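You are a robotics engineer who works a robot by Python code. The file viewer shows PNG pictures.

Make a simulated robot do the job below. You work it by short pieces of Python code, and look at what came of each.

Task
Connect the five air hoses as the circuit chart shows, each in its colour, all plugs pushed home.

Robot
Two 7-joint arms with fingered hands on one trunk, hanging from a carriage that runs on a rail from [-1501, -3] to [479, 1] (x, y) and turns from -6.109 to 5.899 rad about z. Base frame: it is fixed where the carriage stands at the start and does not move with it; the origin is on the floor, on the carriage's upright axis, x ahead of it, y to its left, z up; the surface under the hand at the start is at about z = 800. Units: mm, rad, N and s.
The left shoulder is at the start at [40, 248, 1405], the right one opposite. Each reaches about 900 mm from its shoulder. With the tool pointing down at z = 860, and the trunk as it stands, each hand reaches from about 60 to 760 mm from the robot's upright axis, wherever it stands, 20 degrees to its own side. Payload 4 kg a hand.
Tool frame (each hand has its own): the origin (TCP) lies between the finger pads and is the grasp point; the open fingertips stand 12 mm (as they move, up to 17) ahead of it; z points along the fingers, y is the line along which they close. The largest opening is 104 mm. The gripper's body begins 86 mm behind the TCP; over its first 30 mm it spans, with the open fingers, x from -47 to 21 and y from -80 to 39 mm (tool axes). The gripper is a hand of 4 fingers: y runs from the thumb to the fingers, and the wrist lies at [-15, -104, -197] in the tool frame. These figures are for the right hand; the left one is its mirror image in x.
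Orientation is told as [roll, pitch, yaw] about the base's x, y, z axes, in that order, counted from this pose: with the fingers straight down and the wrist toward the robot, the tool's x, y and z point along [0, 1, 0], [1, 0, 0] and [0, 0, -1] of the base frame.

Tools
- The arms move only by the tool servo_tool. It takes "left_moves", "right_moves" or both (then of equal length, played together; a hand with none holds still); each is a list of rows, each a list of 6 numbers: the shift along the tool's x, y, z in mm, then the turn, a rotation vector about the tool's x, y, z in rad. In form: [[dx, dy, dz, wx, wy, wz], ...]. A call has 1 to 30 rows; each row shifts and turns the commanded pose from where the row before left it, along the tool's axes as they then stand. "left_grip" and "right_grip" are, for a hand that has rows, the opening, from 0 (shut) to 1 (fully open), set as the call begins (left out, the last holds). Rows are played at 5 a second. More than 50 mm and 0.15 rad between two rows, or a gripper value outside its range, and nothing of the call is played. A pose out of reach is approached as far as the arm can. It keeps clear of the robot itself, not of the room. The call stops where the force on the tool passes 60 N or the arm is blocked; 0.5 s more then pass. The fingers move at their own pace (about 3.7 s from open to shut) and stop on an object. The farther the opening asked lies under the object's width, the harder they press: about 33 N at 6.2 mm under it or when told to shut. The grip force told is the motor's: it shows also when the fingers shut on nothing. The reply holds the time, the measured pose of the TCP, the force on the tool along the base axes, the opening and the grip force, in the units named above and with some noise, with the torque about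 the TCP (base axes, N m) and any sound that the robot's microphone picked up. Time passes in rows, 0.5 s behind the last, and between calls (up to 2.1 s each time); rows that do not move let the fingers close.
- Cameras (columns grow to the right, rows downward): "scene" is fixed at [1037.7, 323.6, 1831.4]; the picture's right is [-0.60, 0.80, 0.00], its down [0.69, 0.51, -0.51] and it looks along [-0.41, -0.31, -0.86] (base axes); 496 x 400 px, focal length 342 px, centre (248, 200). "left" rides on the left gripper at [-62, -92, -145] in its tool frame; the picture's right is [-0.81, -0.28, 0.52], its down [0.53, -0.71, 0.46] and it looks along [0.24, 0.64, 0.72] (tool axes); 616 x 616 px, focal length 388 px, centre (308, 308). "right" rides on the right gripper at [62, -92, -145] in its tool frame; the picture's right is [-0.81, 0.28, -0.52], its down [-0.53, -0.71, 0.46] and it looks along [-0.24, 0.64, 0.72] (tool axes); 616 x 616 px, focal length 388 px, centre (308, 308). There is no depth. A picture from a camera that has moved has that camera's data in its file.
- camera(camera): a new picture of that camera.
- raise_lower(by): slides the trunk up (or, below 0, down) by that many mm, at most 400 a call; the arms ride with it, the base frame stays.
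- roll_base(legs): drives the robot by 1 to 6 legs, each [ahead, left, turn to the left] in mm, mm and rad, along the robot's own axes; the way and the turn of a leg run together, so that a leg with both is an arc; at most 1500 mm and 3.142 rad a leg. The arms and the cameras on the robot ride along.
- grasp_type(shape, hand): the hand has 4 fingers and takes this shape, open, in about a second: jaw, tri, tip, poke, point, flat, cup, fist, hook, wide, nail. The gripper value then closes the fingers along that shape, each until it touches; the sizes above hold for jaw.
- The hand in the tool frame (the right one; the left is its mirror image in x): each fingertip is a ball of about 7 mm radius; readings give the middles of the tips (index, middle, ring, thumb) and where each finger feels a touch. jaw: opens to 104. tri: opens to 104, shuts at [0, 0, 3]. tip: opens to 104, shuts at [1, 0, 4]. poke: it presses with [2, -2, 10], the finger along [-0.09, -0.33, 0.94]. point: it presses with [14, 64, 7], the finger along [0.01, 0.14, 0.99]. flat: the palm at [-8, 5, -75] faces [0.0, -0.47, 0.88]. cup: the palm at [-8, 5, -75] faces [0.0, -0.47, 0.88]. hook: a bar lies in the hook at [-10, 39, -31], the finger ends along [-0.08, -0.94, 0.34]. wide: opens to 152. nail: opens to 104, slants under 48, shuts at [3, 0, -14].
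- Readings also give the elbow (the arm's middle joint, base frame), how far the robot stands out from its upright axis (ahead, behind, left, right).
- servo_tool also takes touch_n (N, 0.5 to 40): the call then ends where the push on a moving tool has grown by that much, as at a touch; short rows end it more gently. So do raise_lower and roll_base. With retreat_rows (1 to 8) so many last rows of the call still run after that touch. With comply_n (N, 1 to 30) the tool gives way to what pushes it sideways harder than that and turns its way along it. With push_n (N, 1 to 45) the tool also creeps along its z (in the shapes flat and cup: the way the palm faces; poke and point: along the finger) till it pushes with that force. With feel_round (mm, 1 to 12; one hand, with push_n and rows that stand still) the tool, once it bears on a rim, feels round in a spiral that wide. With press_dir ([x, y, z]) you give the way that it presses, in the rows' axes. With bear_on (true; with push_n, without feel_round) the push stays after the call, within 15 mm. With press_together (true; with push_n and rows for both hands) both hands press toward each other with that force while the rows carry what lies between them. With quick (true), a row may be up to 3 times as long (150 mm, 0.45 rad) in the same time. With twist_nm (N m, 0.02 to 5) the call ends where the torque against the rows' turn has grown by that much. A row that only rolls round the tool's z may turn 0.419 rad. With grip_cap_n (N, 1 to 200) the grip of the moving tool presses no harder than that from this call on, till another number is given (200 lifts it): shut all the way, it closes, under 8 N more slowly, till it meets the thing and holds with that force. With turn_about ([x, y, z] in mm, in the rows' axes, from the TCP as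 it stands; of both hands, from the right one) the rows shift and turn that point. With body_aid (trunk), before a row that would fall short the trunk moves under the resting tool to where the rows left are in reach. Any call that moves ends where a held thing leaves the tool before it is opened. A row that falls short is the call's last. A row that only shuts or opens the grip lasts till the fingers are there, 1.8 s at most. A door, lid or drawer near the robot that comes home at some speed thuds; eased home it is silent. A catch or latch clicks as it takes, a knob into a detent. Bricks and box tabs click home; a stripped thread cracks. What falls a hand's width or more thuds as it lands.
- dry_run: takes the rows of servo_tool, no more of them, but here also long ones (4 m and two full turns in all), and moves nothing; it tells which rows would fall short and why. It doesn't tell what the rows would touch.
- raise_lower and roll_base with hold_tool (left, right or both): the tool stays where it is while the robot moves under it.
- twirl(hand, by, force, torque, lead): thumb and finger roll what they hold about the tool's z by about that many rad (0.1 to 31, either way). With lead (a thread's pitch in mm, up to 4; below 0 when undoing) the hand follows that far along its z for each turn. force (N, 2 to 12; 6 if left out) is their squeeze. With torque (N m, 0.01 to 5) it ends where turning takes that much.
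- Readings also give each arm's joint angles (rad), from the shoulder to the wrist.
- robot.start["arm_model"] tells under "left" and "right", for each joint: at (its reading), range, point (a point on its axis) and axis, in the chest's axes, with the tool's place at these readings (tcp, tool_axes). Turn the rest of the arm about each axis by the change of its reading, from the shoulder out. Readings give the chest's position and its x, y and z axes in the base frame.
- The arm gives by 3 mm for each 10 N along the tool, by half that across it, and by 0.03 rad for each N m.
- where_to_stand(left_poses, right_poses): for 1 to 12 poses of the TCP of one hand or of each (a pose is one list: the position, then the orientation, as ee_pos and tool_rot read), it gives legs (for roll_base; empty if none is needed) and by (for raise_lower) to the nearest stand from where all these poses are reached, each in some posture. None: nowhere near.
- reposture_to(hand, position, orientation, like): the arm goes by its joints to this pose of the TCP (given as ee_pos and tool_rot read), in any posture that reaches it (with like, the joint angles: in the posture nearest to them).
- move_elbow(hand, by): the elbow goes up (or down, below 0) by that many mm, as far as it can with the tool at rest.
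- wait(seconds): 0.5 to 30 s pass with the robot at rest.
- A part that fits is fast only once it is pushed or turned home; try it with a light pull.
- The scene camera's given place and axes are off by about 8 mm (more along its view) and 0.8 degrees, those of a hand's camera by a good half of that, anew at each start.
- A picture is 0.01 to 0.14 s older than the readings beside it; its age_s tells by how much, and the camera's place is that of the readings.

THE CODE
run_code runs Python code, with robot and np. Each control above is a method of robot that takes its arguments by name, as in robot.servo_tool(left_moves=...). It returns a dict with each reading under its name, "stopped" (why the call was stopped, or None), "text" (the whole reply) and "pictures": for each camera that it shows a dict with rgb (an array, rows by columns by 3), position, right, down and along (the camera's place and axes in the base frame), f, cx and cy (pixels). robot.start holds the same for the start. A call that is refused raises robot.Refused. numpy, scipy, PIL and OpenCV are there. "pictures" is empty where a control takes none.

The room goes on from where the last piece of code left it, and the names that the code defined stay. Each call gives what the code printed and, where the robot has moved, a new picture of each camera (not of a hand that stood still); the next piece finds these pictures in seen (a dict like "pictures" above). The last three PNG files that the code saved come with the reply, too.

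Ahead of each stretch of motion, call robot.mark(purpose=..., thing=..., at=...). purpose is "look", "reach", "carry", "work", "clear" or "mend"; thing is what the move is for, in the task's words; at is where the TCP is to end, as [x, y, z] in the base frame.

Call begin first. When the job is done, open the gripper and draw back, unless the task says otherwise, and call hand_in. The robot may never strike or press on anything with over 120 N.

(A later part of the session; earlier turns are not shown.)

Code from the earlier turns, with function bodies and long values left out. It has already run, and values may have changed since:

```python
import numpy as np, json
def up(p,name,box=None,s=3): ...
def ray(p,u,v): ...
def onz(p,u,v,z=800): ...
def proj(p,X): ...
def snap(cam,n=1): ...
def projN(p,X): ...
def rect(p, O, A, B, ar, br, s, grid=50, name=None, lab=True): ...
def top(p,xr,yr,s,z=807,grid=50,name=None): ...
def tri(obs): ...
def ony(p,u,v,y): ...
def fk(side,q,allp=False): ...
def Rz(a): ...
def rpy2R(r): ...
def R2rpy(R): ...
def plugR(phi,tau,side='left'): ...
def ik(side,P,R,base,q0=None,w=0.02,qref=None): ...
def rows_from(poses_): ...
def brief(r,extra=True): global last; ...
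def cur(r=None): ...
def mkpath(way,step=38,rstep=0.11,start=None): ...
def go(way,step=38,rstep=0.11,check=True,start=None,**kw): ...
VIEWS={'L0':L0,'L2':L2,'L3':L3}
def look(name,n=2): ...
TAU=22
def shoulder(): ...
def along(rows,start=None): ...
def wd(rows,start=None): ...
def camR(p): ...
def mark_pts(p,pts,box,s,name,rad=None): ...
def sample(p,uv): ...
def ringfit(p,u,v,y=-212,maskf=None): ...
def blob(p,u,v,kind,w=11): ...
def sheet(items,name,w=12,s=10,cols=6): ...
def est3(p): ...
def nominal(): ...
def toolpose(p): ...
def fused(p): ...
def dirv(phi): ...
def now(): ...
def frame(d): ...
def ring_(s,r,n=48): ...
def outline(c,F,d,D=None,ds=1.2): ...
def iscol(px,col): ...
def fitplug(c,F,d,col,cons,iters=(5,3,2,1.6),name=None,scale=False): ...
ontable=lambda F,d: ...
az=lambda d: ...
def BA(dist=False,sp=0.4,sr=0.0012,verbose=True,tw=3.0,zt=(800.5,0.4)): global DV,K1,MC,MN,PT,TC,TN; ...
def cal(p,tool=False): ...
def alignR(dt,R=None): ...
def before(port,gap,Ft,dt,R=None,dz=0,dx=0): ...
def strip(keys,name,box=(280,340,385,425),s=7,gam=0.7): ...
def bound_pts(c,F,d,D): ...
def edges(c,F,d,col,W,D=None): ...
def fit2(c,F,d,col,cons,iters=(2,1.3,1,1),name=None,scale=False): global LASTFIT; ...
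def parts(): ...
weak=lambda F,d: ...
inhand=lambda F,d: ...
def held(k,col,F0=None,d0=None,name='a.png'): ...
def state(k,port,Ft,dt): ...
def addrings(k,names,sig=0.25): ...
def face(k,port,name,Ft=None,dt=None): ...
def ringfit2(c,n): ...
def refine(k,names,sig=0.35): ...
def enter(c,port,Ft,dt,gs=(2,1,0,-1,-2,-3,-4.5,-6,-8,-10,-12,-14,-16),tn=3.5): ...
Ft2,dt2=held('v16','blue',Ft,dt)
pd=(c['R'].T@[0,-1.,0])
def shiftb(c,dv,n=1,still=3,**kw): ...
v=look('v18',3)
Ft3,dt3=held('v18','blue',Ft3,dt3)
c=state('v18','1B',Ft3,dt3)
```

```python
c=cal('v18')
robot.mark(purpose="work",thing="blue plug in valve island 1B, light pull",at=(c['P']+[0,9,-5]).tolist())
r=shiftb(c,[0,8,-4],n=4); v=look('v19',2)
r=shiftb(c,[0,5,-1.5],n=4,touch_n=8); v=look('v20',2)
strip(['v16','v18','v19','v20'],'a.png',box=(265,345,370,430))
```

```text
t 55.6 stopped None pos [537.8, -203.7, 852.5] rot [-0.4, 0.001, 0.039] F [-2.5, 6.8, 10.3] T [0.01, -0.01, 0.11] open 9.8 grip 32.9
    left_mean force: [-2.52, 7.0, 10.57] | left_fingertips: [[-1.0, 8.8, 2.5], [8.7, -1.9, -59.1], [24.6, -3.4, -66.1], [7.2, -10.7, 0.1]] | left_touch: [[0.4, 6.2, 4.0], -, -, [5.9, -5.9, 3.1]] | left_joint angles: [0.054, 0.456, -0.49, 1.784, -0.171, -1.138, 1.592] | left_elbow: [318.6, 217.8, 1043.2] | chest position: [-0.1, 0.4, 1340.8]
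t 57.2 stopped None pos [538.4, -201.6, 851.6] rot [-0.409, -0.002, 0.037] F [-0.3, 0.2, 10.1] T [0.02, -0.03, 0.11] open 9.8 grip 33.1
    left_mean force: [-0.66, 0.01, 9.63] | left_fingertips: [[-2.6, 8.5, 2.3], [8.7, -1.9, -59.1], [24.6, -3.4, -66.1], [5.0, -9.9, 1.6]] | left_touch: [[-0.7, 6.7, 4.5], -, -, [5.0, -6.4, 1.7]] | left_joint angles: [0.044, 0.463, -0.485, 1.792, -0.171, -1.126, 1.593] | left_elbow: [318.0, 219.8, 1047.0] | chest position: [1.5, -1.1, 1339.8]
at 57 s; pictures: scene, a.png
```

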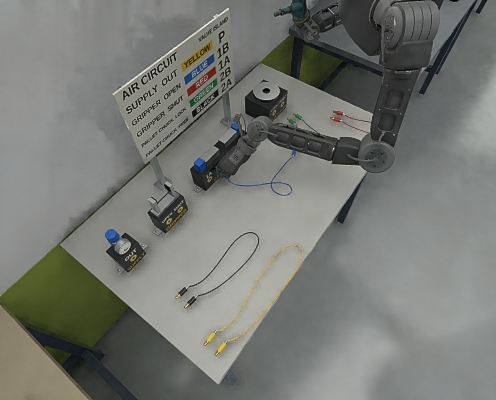

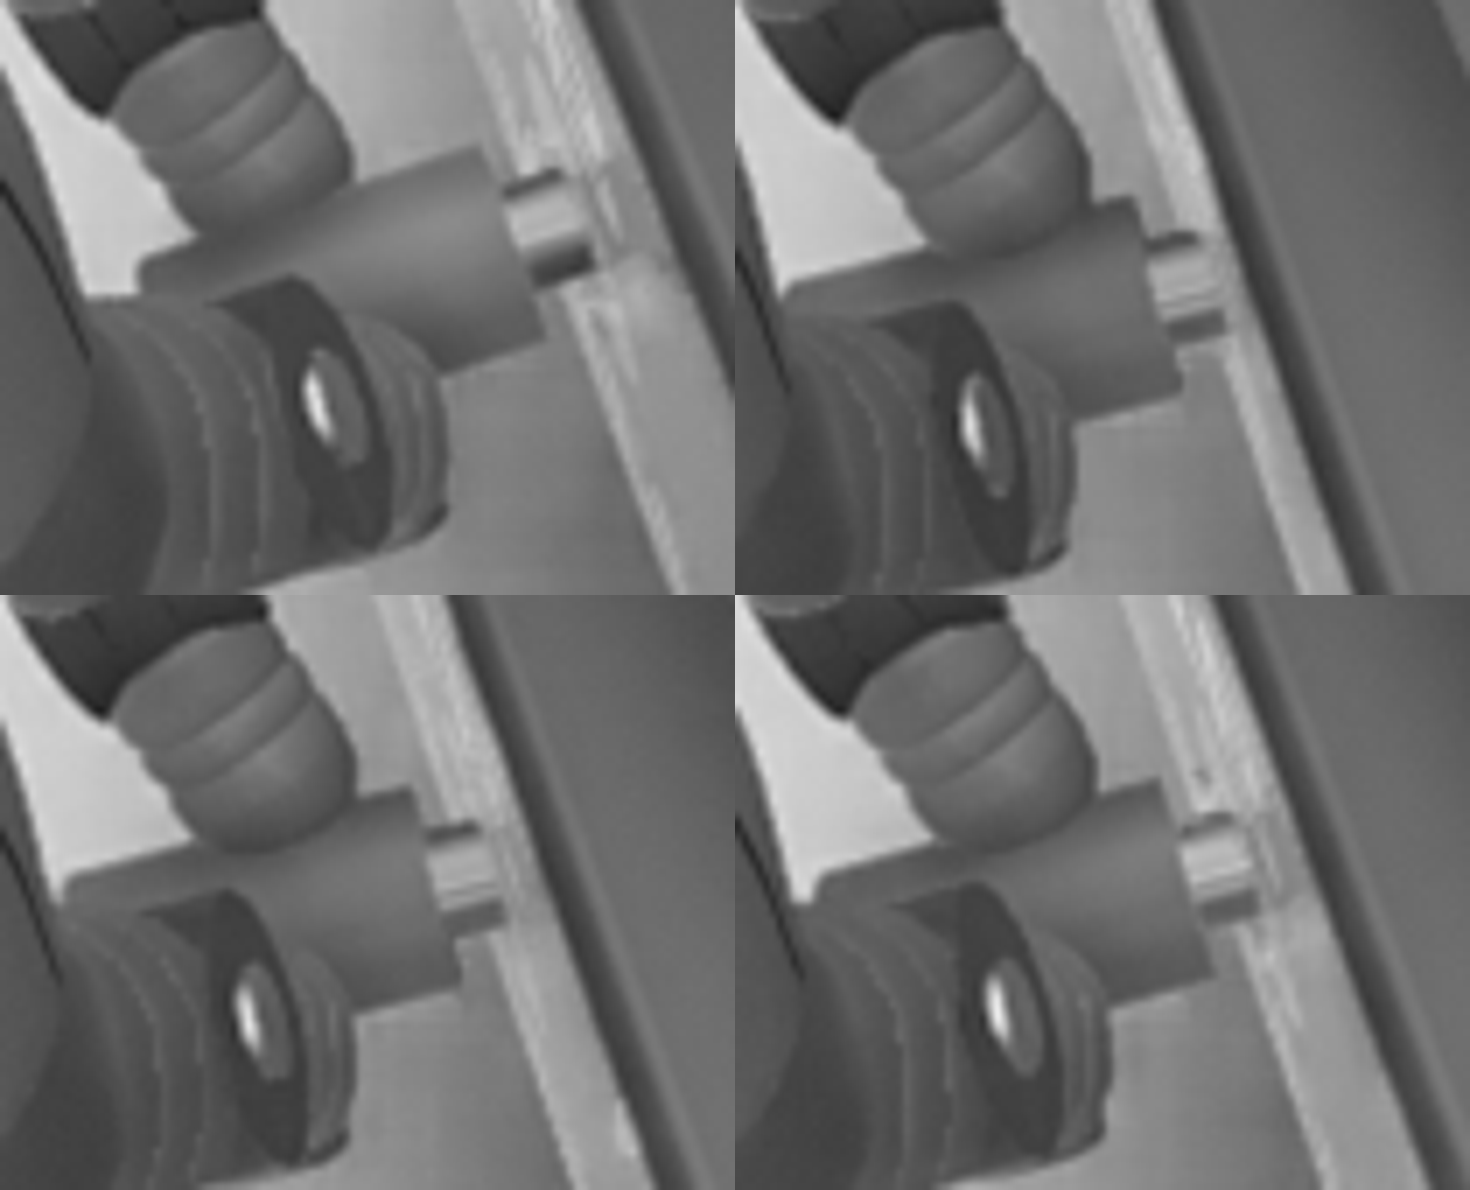

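```python
robot.mark(purpose="mend",thing="blue plug in valve island 1B",at=[538,-196,846])
r=brief(robot.servo_tool(left_moves=[[0]*6]*3,left_grip=0.19)); v=look('v21',3)
up(v,'a.png',(250,330,370,440),9); print(cal('v21')['P'])
```

```text
t 59.0 stopped None pos [537.9, -201.2, 851.5] rot [-0.409, -0.002, 0.037] F [-0.6, -0.1, -0.1] T [0.03, -0.04, 0.03] open 20.8 grip 0.1
    left_mean force: [-1.21, 0.82, 4.52] | left_fingertips: [[-0.7, 18.3, 4.8], [8.9, -4.8, -47.1], [25.1, -6.8, -55.3], [-0.1, -19.0, 2.7]] | left_joint angles: [0.042, 0.463, -0.485, 1.792, -0.171, -1.126, 1.593] | left_elbow: [318.0, 219.8, 1047.0] | chest position: [1.1, -0.8, 1339.8]
[ 538.247 -201.674  851.728]
at 59 s; pictures: scene, left, a.png
```

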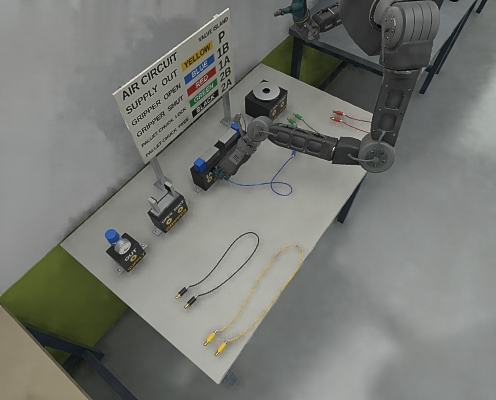

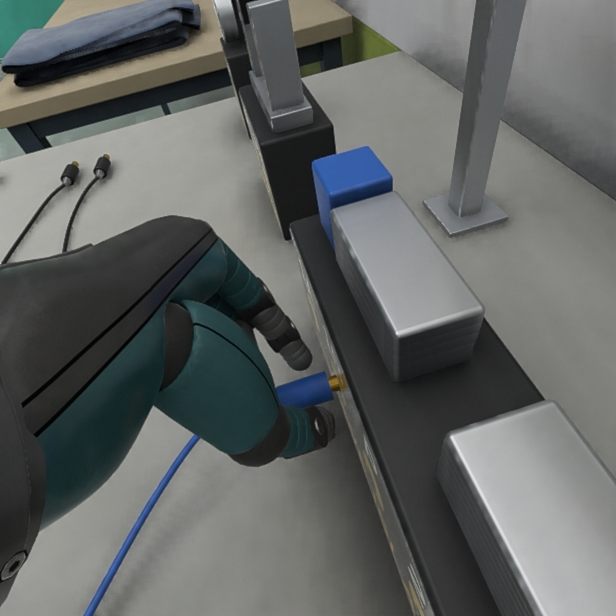

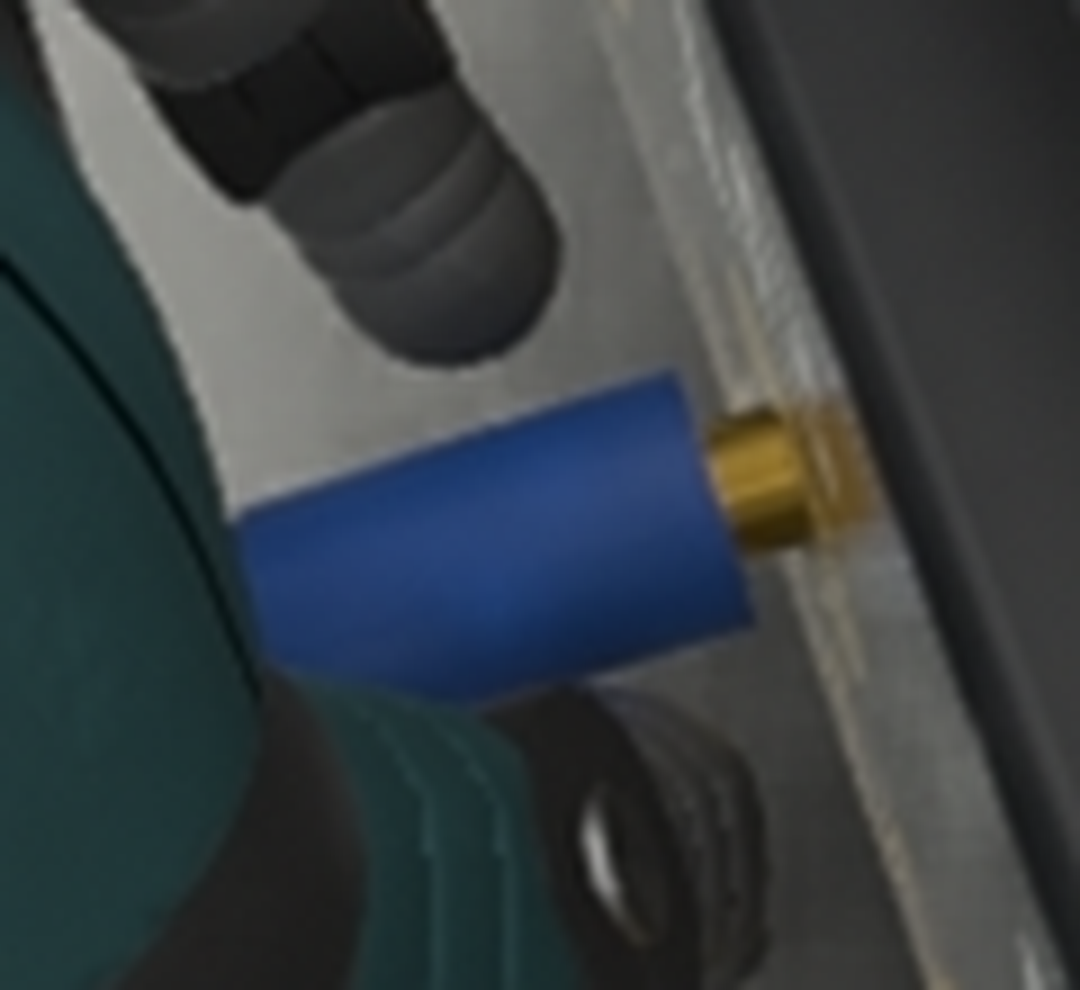

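```python
def inport(k,port,col,gap=4.5,name='a.png'):
    c=cal(k); X=PT[port]
    def cons(F,d):
        Q=F+d*(X[1]-F[1])/d[1]; vv=X-c['position']; vv/=np.linalg.norm(vv); return np.array([(Q-X)@vv/0.1,d[0]/0.05,d[2]/0.05])
    F,d,i=fit2(c,X+[0,gap,0],[0,-1,0],col,cons,iters=(4,3,2,1.3,1),name=name,scale=True); print(k,'front-port',F-X,'dir',d,i); return F,d
refine('v21',['1A','P']); F,d=inport('v21','1B','blue'); c=cal('v21')
Rg=plugR(-90,TAU); G=PT['1B']+[0,4.5+18,-0.5]; PIN=np.array([-0.5,0.5,3.5])
robot.mark(purpose="mend",thing="blue plug in valve island 1B",at=(G-Rg@PIN).tolist())
r=go([(G-Rg@PIN,Rg)],step=6,start=(c['P'],c['R'])); v=look('v22',2); refine('v22',['1A','P']); F,d=inport('v22','1B','blue',name='b.png'); c=cal('v22')
print(c['P']+c['R']@PIN-G)
```

```text
ring 1A [ 0.659 -1.734] [ 1.153 14.516  5.066] 0.8 
  ring P [ 0.921 -2.635] [ 1.376 14.402  4.066] 1.6 
  dv [-0.723  0.651 -0.37   0.066  0.046 -0.164]
v21 front-port [-0.029  4.702 -0.127] dir [-0.001 -1.     0.023] {'n': 104, 'med': 0.07, 'scale': 0.998, 'bias': 0.1, 'dv': 0.015}
t 59.8 stopped None pos [537.8, -192.9, 840.7] rot [-0.377, 0.007, -0.003] F [-0.1, 0.1, -0.4] T [-0.02, 0.0, 0.0] open 20.3 grip 0.1
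    left_fingertips: [[-0.7, 18.3, 4.8], [8.9, -4.8, -47.1], [25.1, -6.8, -55.3], [0.4, -18.3, 2.4]] | left_joint angles: [0.033, 0.487, -0.487, 1.78, -0.136, -1.101, 1.557] | left_elbow: [324.9, 227.1, 1047.4] | chest position: [1.1, -0.9, 1339.8]
  ring 1A [ 2.583 -4.048] [ 1.338 19.795  4.146] 1.1 
  ring P [ 3.816 -4.22 ] [ 1.317 19.067  3.502] 2.2 
  dv [-0.674  1.88  -1.251  0.155  0.408  0.057]
v22 front-port [ 0.032  4.591 -0.136] dir [-0.012 -1.     0.027] {'n': 133, 'med': 0.18, 'scale': 1.006, 'bias': 0.07, 'dv': 0.056}
[-1.327  2.258 -5.924]
at 60 s; pictures: scene, left, a.png, b.png
```

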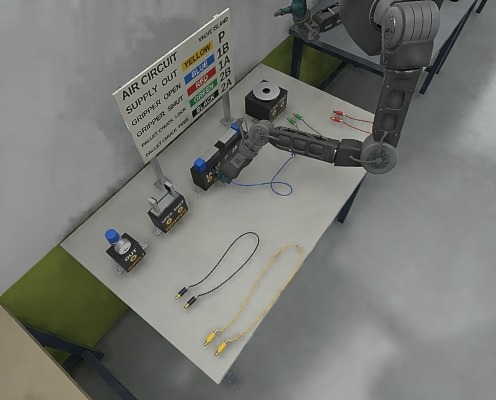

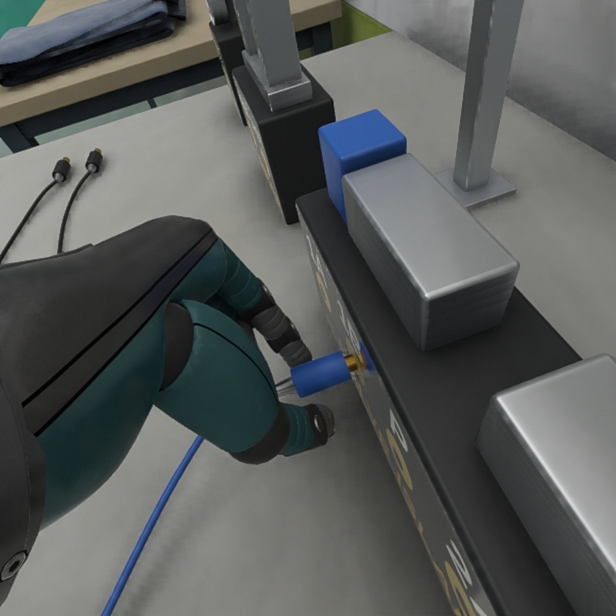

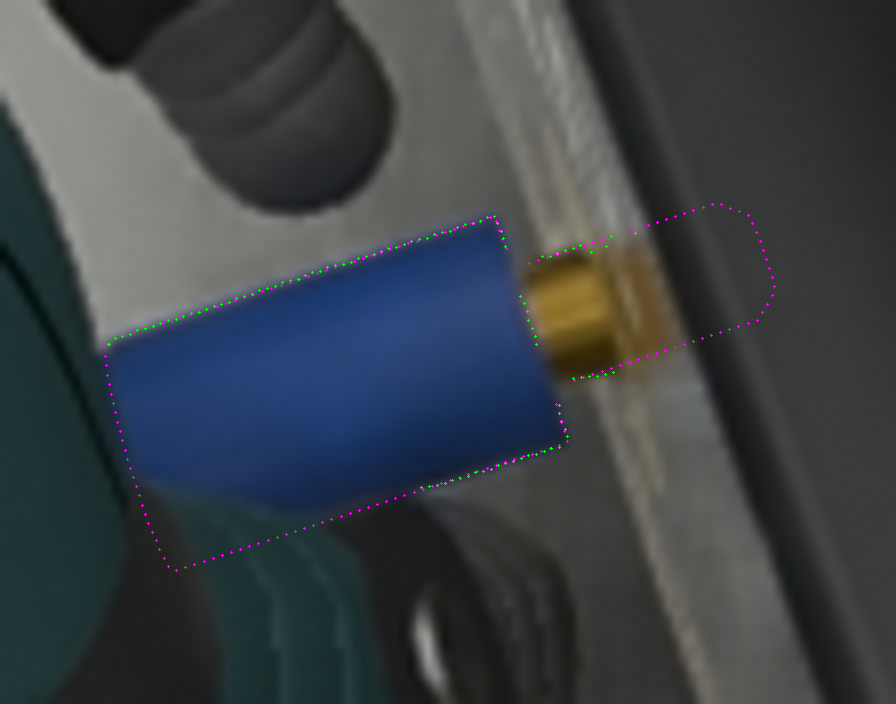

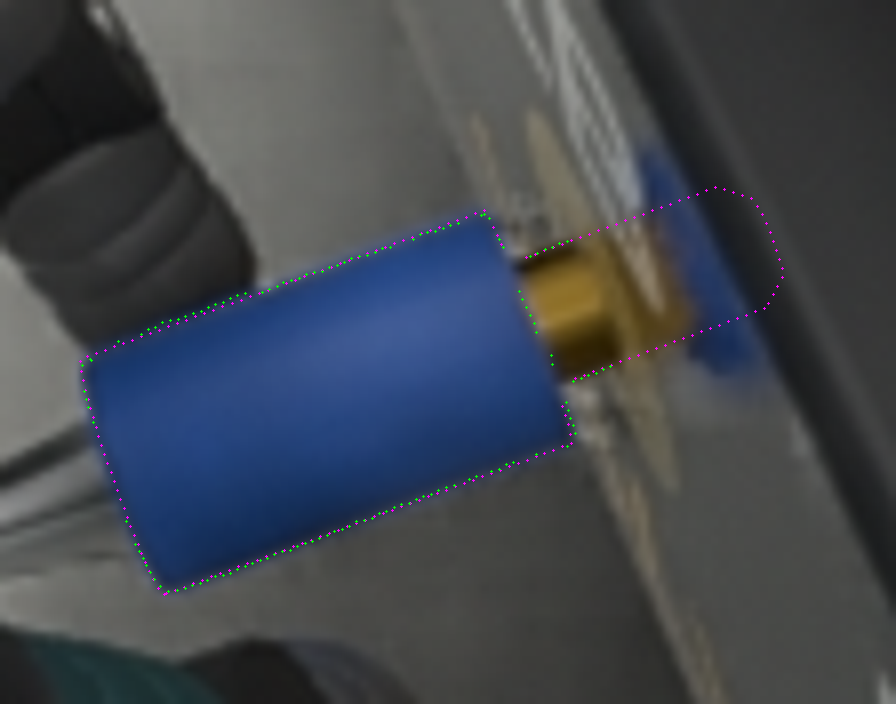

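```python
r=go([(G-Rg@PIN,Rg)],step=4,start=(c['P'],c['R'])); v=look('v23',2); refine('v23',['1A','P']); c=cal('v23')
e=c['P']+c['R']@PIN-G; print(e)
if np.abs(e[[0,2]]).max()<1.5:
    r=brief(robot.servo_tool(left_moves=[[0]*6]*5,left_grip=0)); v=look('v24',2)
    robot.mark(purpose="work",thing="blue plug in valve island 1B, light pull",at=(c['P']+[0,3,0]).tolist())
    r=shiftb(c,[0,4,0],n=4,touch_n=6); v=look('v25',2)
    strip(['v21','v23','v24','v25'],'a.png',box=(275,340,380,425))
```

```text
t 60.4 stopped None pos [540.0, -195.4, 845.6] rot [-0.383, 0.002, 0.001] F [0.5, -0.1, 0.3] T [-0.02, 0.02, 0.0] open 20.3 grip 0.1
    left_fingertips: [[-0.7, 18.3, 4.8], [8.9, -4.8, -47.1], [25.1, -6.8, -55.3], [0.4, -18.3, 2.4]] | left_joint angles: [0.038, 0.487, -0.483, 1.787, -0.136, -1.107, 1.555] | left_elbow: [323.9, 226.1, 1048.0] | chest position: [1.1, -0.8, 1339.8]
  ring 1A [ 1.766 -3.809] [ 1.256 18.713  4.606] 1.1 
  ring P [ 2.826 -4.663] [ 1.421 20.122  3.269] 2.2 
  dv [-0.978  1.578 -1.084  0.165  0.257 -0.313]
[ 0.341 -0.18  -1.018]
t 62.2 stopped None pos [539.4, -193.7, 845.7] rot [-0.383, 0.002, 0.001] F [-1.1, -0.4, 0.8] T [0.03, 0.0, 0.01] open 5.4 grip 33.2
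    left_mean force: [-0.2, 0.29, 0.11] | left_fingertips: [[-1.1, 9.6, 4.3], [7.9, -2.4, -56.3], [25.4, -5.7, -64.5], [-0.2, -11.5, 2.8]] | left_touch: [[-1.4, 7.2, 2.9], -, -, [0.3, -8.1, 1.9]] | left_joint angles: [0.038, 0.487, -0.483, 1.787, -0.136, -1.107, 1.555] | left_elbow: [323.6, 226.5, 1046.4] | chest position: [-0.4, -0.7, 1339.5]
t 63.8 stopped None pos [538.8, -194.3, 846.3] rot [-0.386, 0.001, 0.0] F [-0.6, -5.4, -0.1] T [-0.01, 0.0, 0.01] open 5.5 grip 32.9
    left_mean force: [-0.51, -4.99, 0.12] | left_fingertips: [[-1.1, 9.6, 4.3], [7.4, -0.7, -59.2], [25.5, -5.0, -65.9], [-0.2, -11.5, 2.8]] | left_touch: [[-0.9, 7.3, 2.7], -, -, [0.3, -7.1, 2.6]] | left_joint angles: [0.031, 0.49, -0.48, 1.792, -0.136, -1.101, 1.555] | left_elbow: [322.3, 227.4, 1047.4] | chest position: [0.5, 0.4, 1341.2]
at 64 s; pictures: scene, left, a.png
```

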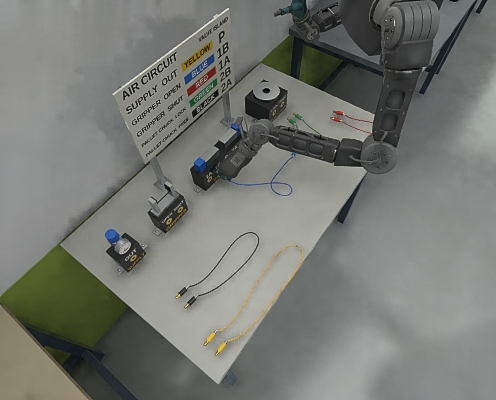

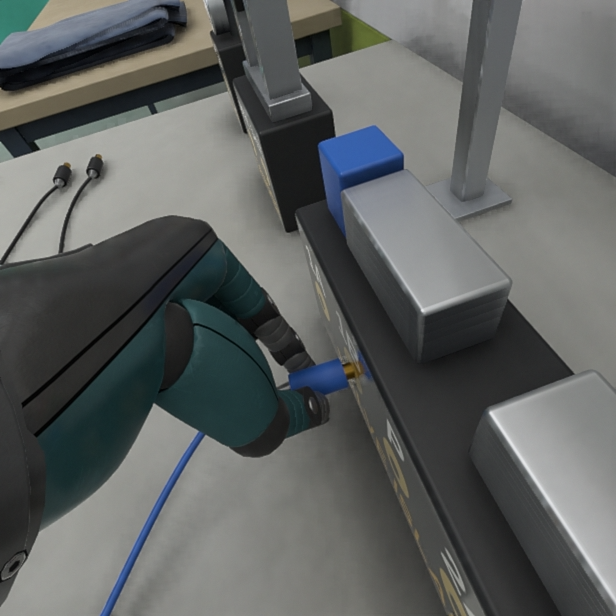

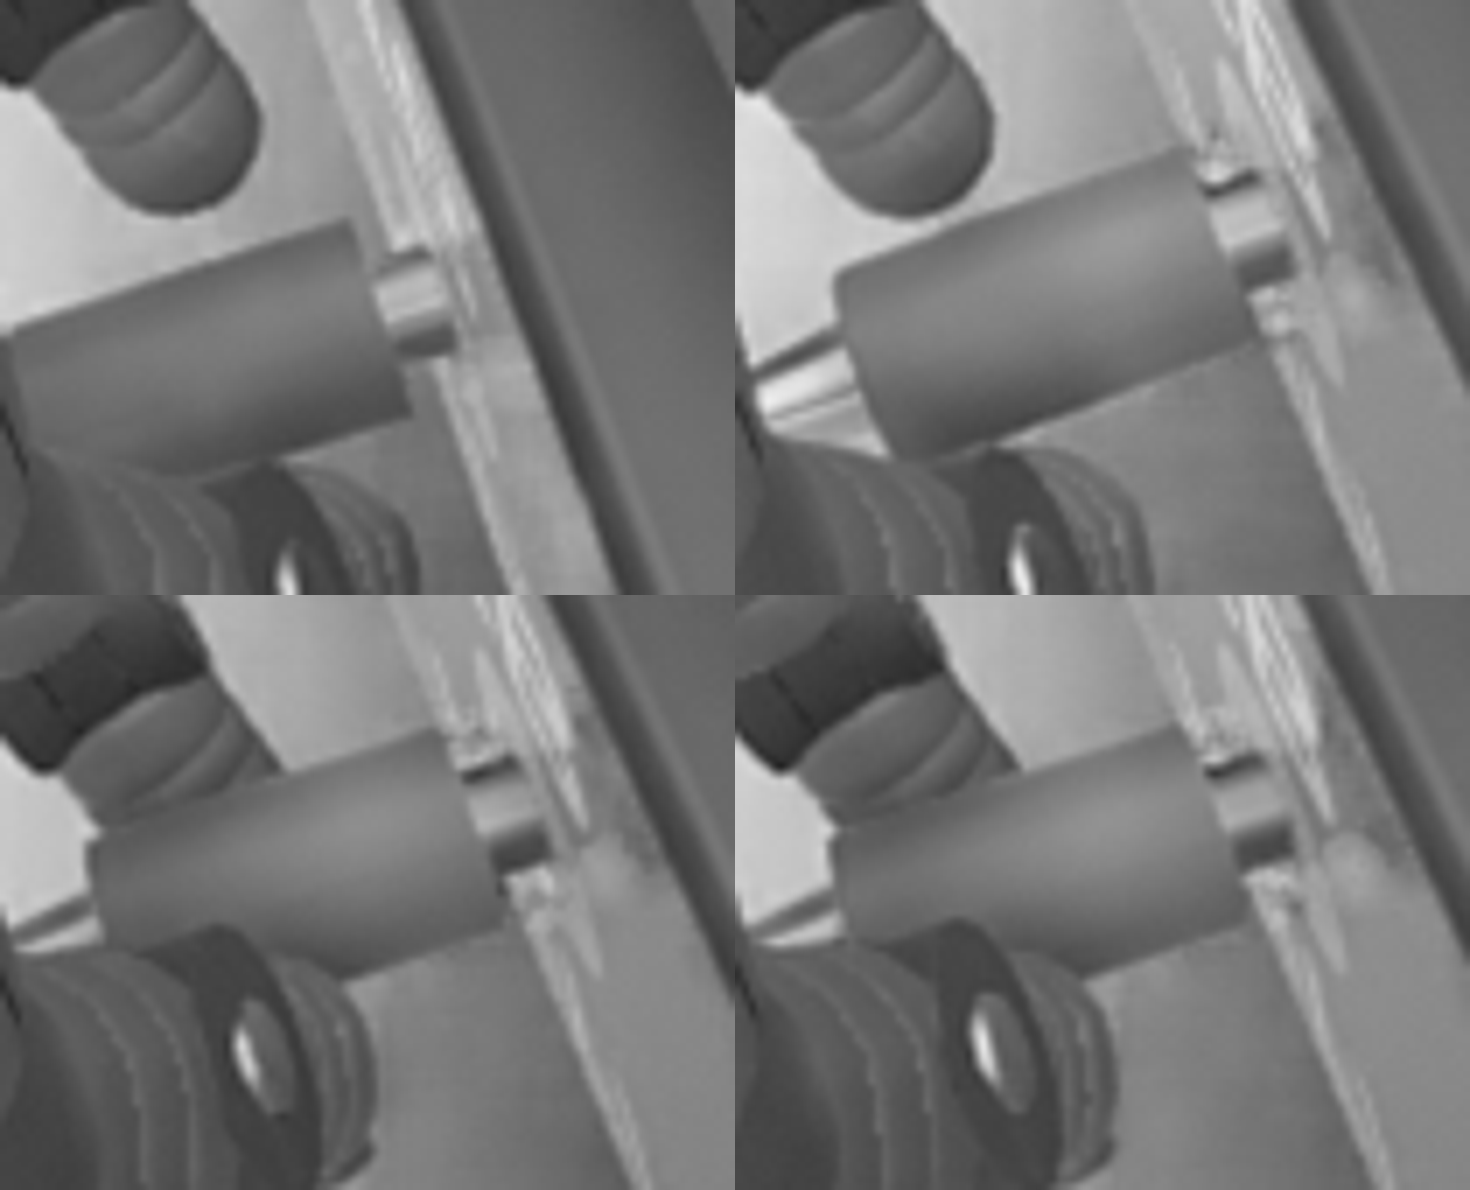

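```python
robot.mark(purpose="work",thing="blue plug, pushed home in valve island 1B",at=(c['P']+[0,-4.5,0]).tolist())
ks=['v25']
for j,dy in enumerate((12,5,5,5)):
    Fm=np.array(r['left_mean force']) if 'left_mean force' in r else np.array(r['left_contact_force'])
    r=shiftb(c,[np.clip(0.3*Fm[0],-1,1),-dy,np.clip(0.3*Fm[2],-1,1)],n=max(3,dy//2),touch_n=25); k=f'v26_{j}'; v=look(k,2); ks.append(k)
    tips=np.array(r['left_fingertips'])
    if r['stopped'] or r['left_contact_force'][1]>28 or tips[3,0]-tips[0,0]>5: break
strip(ks[-4:],'a.png',box=(275,340,380,425))
```

```text
t 65.8 stopped None pos [539.7, -195.8, 845.2] rot [-0.372, 0.003, 0.006] F [-2.3, 10.7, 0.5] T [0.01, 0.02, 0.06] open 5.5 grip 33.0
    left_mean force: [-2.8, 10.36, 0.68] | left_fingertips: [[-1.1, 9.6, 4.3], [7.4, -0.7, -59.2], [24.9, -3.8, -65.2], [1.3, -11.2, 2.0]] | left_touch: [[-0.8, 7.3, 2.8], -, -, [1.1, -7.1, 0.7]] | left_joint angles: [0.051, 0.473, -0.487, 1.773, -0.143, -1.117, 1.548] | left_elbow: [325.2, 219.9, 1044.7] | chest position: [-0.9, 1.7, 1339.4]
t 67.2 stopped None pos [539.9, -197.9, 843.6] rot [-0.369, 0.002, 0.007] F [-3.3, 14.6, 1.2] T [0.02, -0.02, 0.11] open 5.4 grip 32.8
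    left_mean force: [-2.72, 16.36, 1.94] | left_fingertips: [[-1.1, 9.6, 4.3], [7.4, -0.7, -59.2], [24.9, -3.8, -65.2], [3.0, -11.7, 0.7]] | left_touch: [[-1.2, 6.0, 3.4], -, -, [1.9, -6.3, -0.6]] | left_joint angles: [0.059, 0.461, -0.49, 1.763, -0.148, -1.124, 1.548] | left_elbow: [322.9, 215.4, 1046.4] | chest position: [0.5, 1.6, 1340.4]
t 68.7 stopped None pos [538.6, -200.2, 841.8] rot [-0.364, 0.006, 0.009] F [-1.4, 15.8, -5.0] T [0.0, 0.06, 0.15] open 5.4 grip 33.0
    left_mean force: [-1.45, 16.12, -4.12] | left_fingertips: [[-1.1, 9.6, 4.3], [7.4, -0.7, -59.2], [24.9, -3.8, -65.2], [4.6, -9.1, 1.0]] | left_touch: [[-0.7, 7.8, 2.2], -, -, [3.9, -4.3, -1.0]] | left_joint angles: [0.068, 0.45, -0.496, 1.752, -0.154, -1.131, 1.546] | left_elbow: [322.6, 213.0, 1043.1] | chest position: [0.2, 1.9, 1340.3]
at 69 s; pictures: scene, right, left, a.png
```

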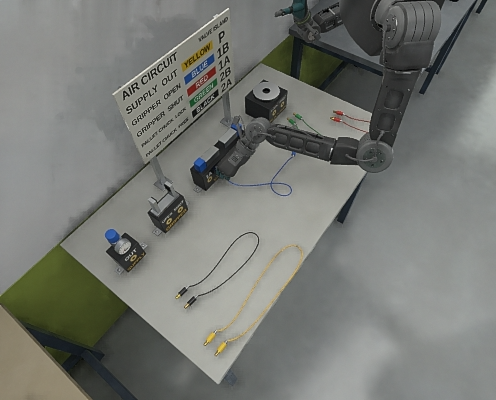

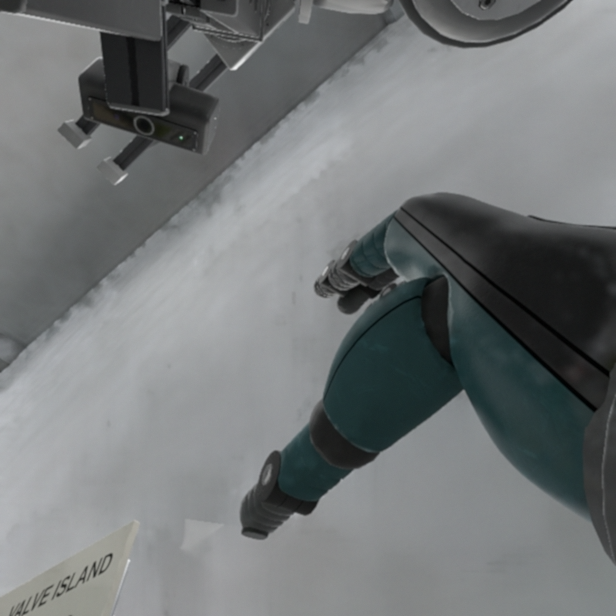

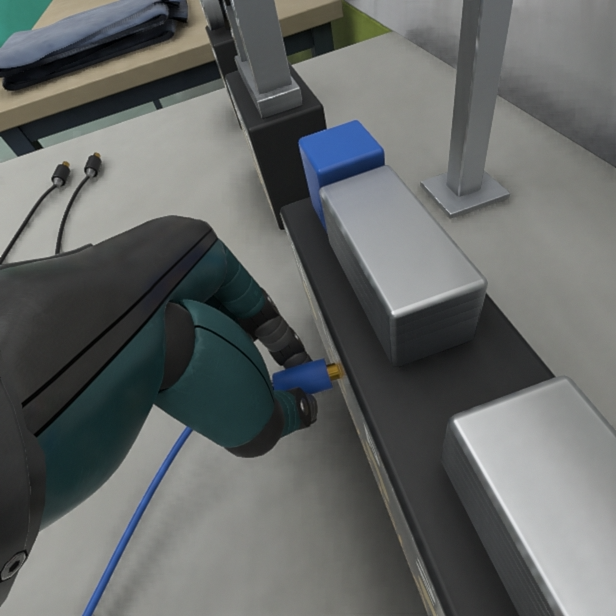

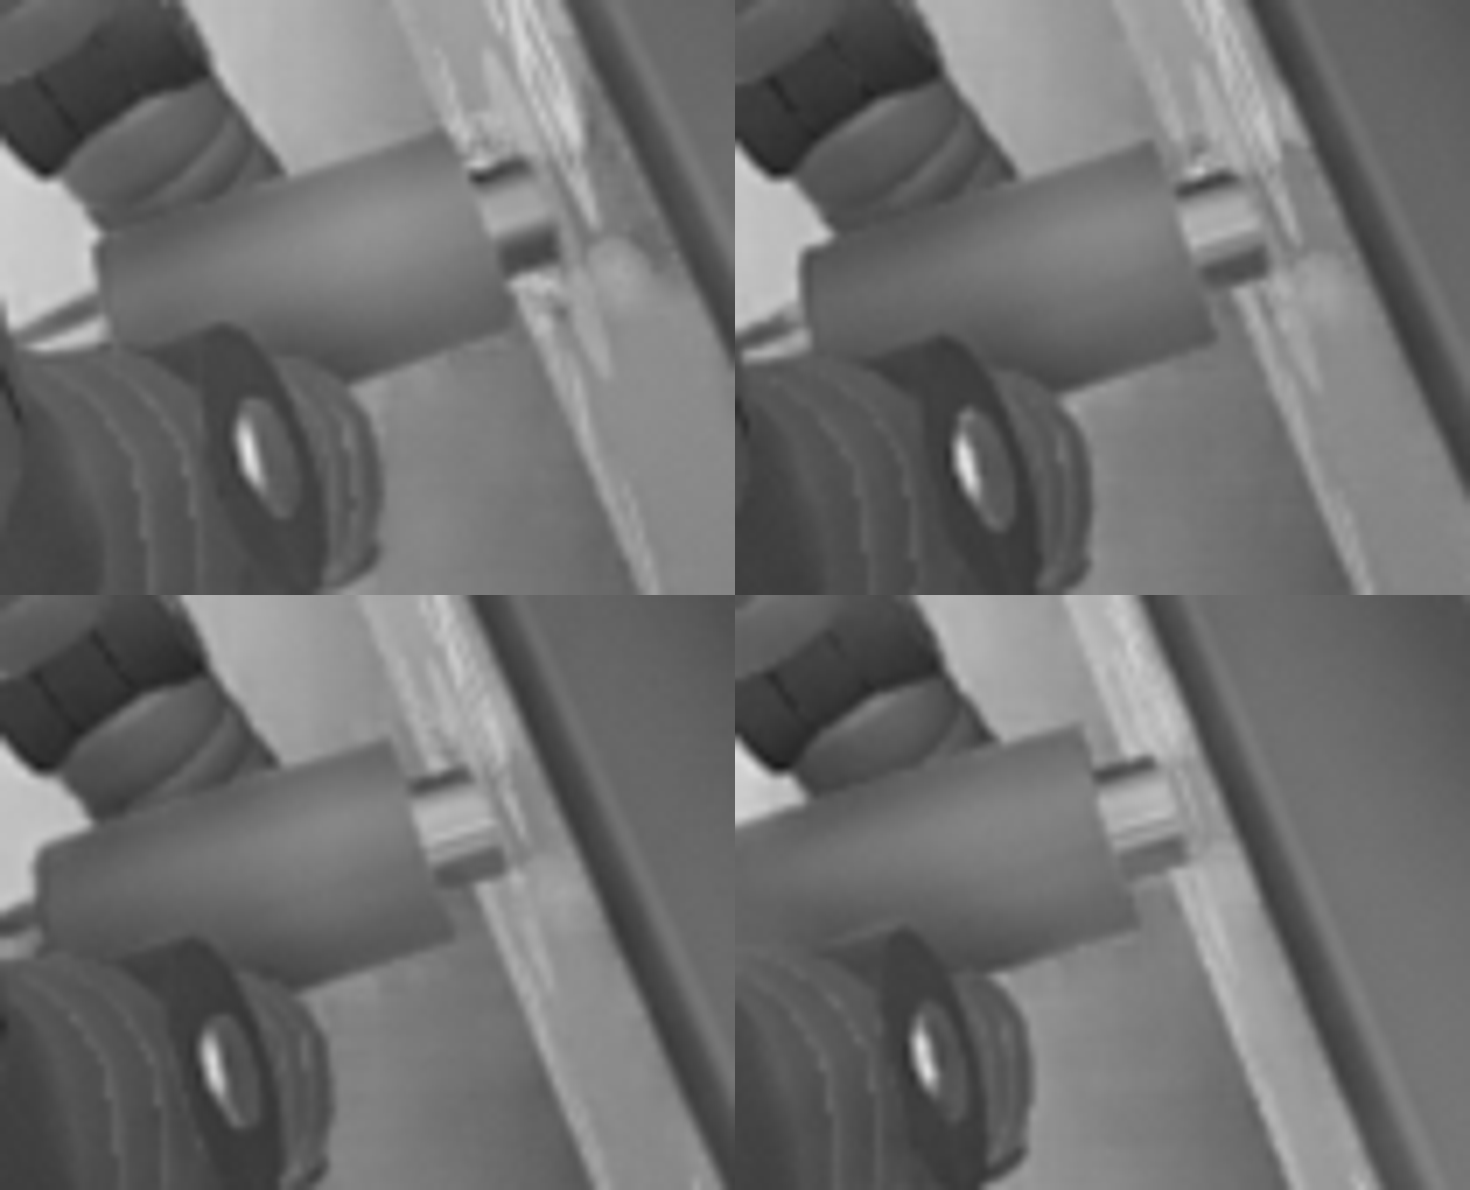

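```python
def wrench(r,port):
    Fm=np.array(r.get('left_mean force',r['left_contact_force'])); M=np.array(r['left_wrist_torque'])+np.cross(np.array(r['left_ee_pos'])-PT[port]-[0,-5,0],Fm)/1000
    print('    F',Fm,'M about hole',M); return Fm,M
ks=['v26_2']
for j,dv in enumerate(([-2.5,0,-1],[-2.5,-1,-0.5])):
    r=shiftb(c,dv,n=3,touch_n=25); k=f'v27_{j}'; v=look(k,2); ks.append(k); Fm,M=wrench(r,'1B')
strip(ks[-4:],'a.png',box=(275,340,380,425))
```

```text
t 70.0 stopped None pos [537.2, -203.2, 838.8] rot [-0.367, 0.005, 0.01] F [1.0, 13.5, -3.9] T [-0.08, 0.03, 0.09] open 5.9 grip 32.9
    left_mean force: [1.05, 13.48, -4.24] | left_fingertips: [[-1.0, 7.3, 3.1], [7.4, -0.7, -59.2], [24.9, -3.8, -65.2], [2.4, -6.2, -1.1]] | left_touch: [[-1.5, 8.0, -3.8], -, -, [2.2, -4.2, -6.5]] | left_joint angles: [0.066, 0.443, -0.499, 1.744, -0.164, -1.122, 1.553] | left_elbow: [321.5, 211.9, 1040.7] | chest position: [0.4, 1.6, 1340.4]
    F [ 1.05 13.48 -4.24] M about hole [-0.104  0.016  0.041]
t 71.4 stopped None pos [535.5, -203.8, 838.0] rot [-0.366, 0.004, 0.015] F [4.8, 12.1, -6.3] T [-0.04, 0.07, 0.19] open 5.7 grip 32.6
    left_mean force: [4.54, 12.47, -6.05] | left_fingertips: [[-0.9, 9.5, 4.5], [7.4, -0.7, -59.2], [24.9, -3.8, -65.2], [3.9, -4.2, -0.4]] | left_touch: [[-2.7, 10.5, -4.1], -, -, [2.8, -1.5, -5.6]] | left_joint angles: [0.063, 0.44, -0.501, 1.745, -0.168, -1.126, 1.555] | left_elbow: [319.4, 211.2, 1039.9] | chest position: [0.8, 1.4, 1340.4]
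    F [ 4.54 12.47 -6.05] M about hole [-0.09   0.024  0.058]
at 71 s; pictures: scene, left, a.png
```

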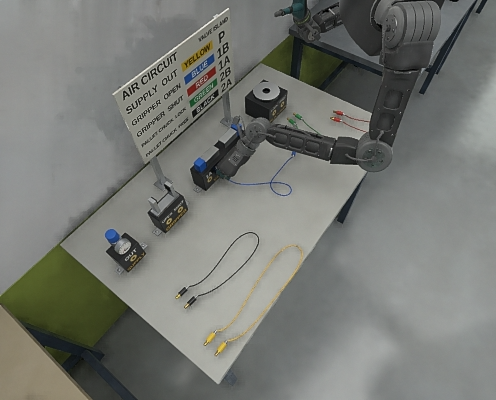

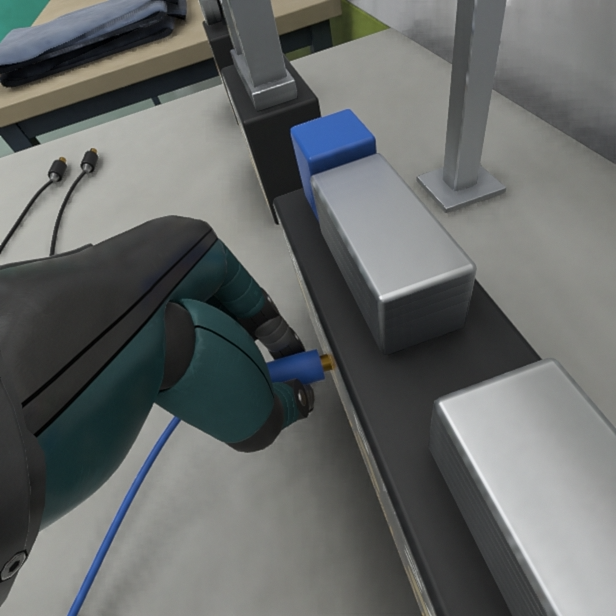

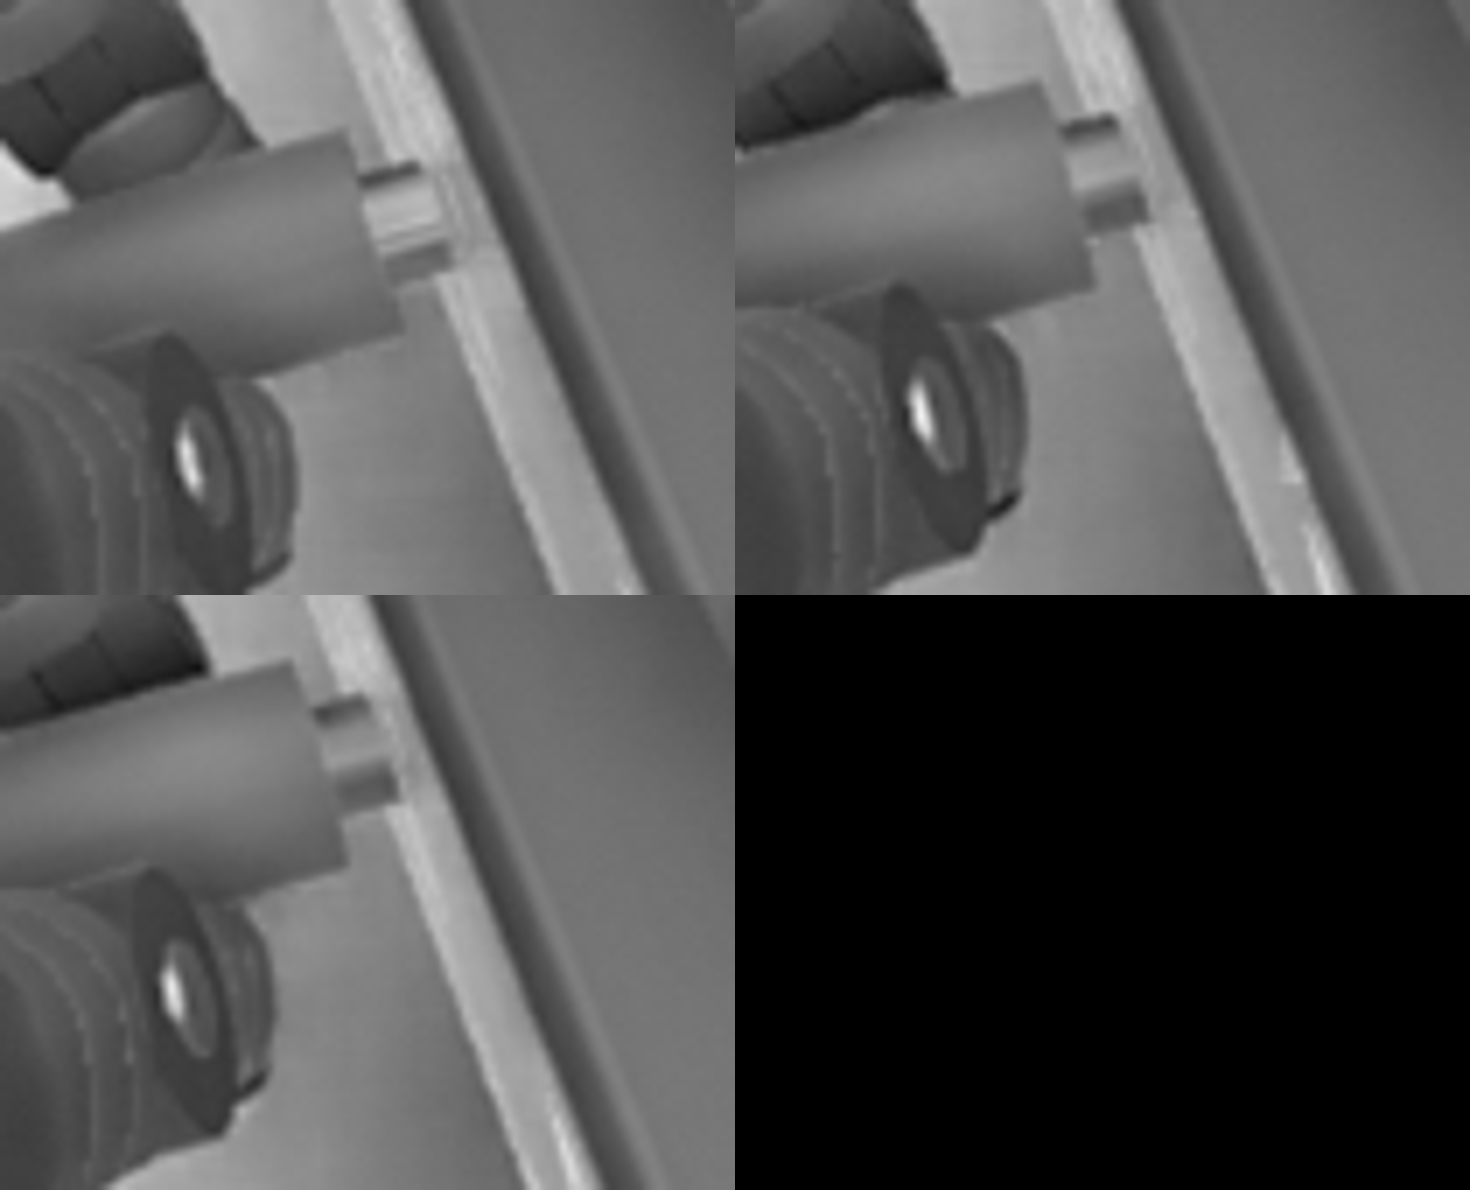

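```python
robot.mark(purpose="mend",thing="blue plug, pushed home in valve island 1B",at=(c['P']+[0,15,1.5]).tolist())
r=shiftb(c,[5,10,0],n=4,still=1,left_grip=0.19)
r=shiftb(c,[1.5,24.1,2.2],n=4,still=1); v=look('v28',3); refine('v28',['1A','P']); F,d=inport('v28','1B','blue',name='a.png'); c=cal('v28')
print(c['P']+c['R']@PIN-PT['1B'])
```

```text
t 72.9 stopped None pos [537.8, -203.8, 845.1] rot [-0.384, 0.002, 0.001] F [-0.4, -0.1, 0.5] T [0.02, -0.02, -0.02] open 20.4 grip 0.2
    left_fingertips: [[-0.1, 17.2, 4.2], [8.4, -3.9, -50.2], [24.3, -6.7, -55.3], [0.2, -18.0, 3.2]] | left_joint angles: [0.054, 0.459, -0.487, 1.768, -0.148, -1.112, 1.546] | left_elbow: [323.0, 217.0, 1045.3] | chest position: [-0.1, -1.0, 1339.8]
t 74.2 stopped None pos [540.9, -179.5, 848.3] rot [-0.384, 0.002, 0.001] F [-0.1, -0.7, 0.4] T [0.03, -0.02, -0.02] open 20.3 grip 0.1
    left_fingertips: [[-0.1, 17.2, 4.2], [9.3, -4.1, -46.5], [24.3, -6.7, -55.3], [0.2, -18.0, 3.2]] | left_joint angles: [0.002, 0.522, -0.464, 1.826, -0.122, -1.101, 1.559] | left_elbow: [325.8, 240.3, 1053.7] | chest position: [-0.1, -1.1, 1339.7]
  ring 1A [ 0.072 -3.483] [ 1.28  22.875  3.486] 1.5 
  ring P [ 0.052 -5.053] [ 1.3   22.942  2.546] 2.7 
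  dv [-1.485  0.718 -0.886  0.216  0.104 -0.382]
v28 front-port [0.321 4.723 0.367] dir [-0.002 -0.999 -0.041] {'n': 120, 'med': 0.1, 'scale': 1.012, 'bias': -0.17, 'dv': 0.182}
[ 0.163 36.891  1.404]
at 74 s; pictures: scene, left, a.png
```

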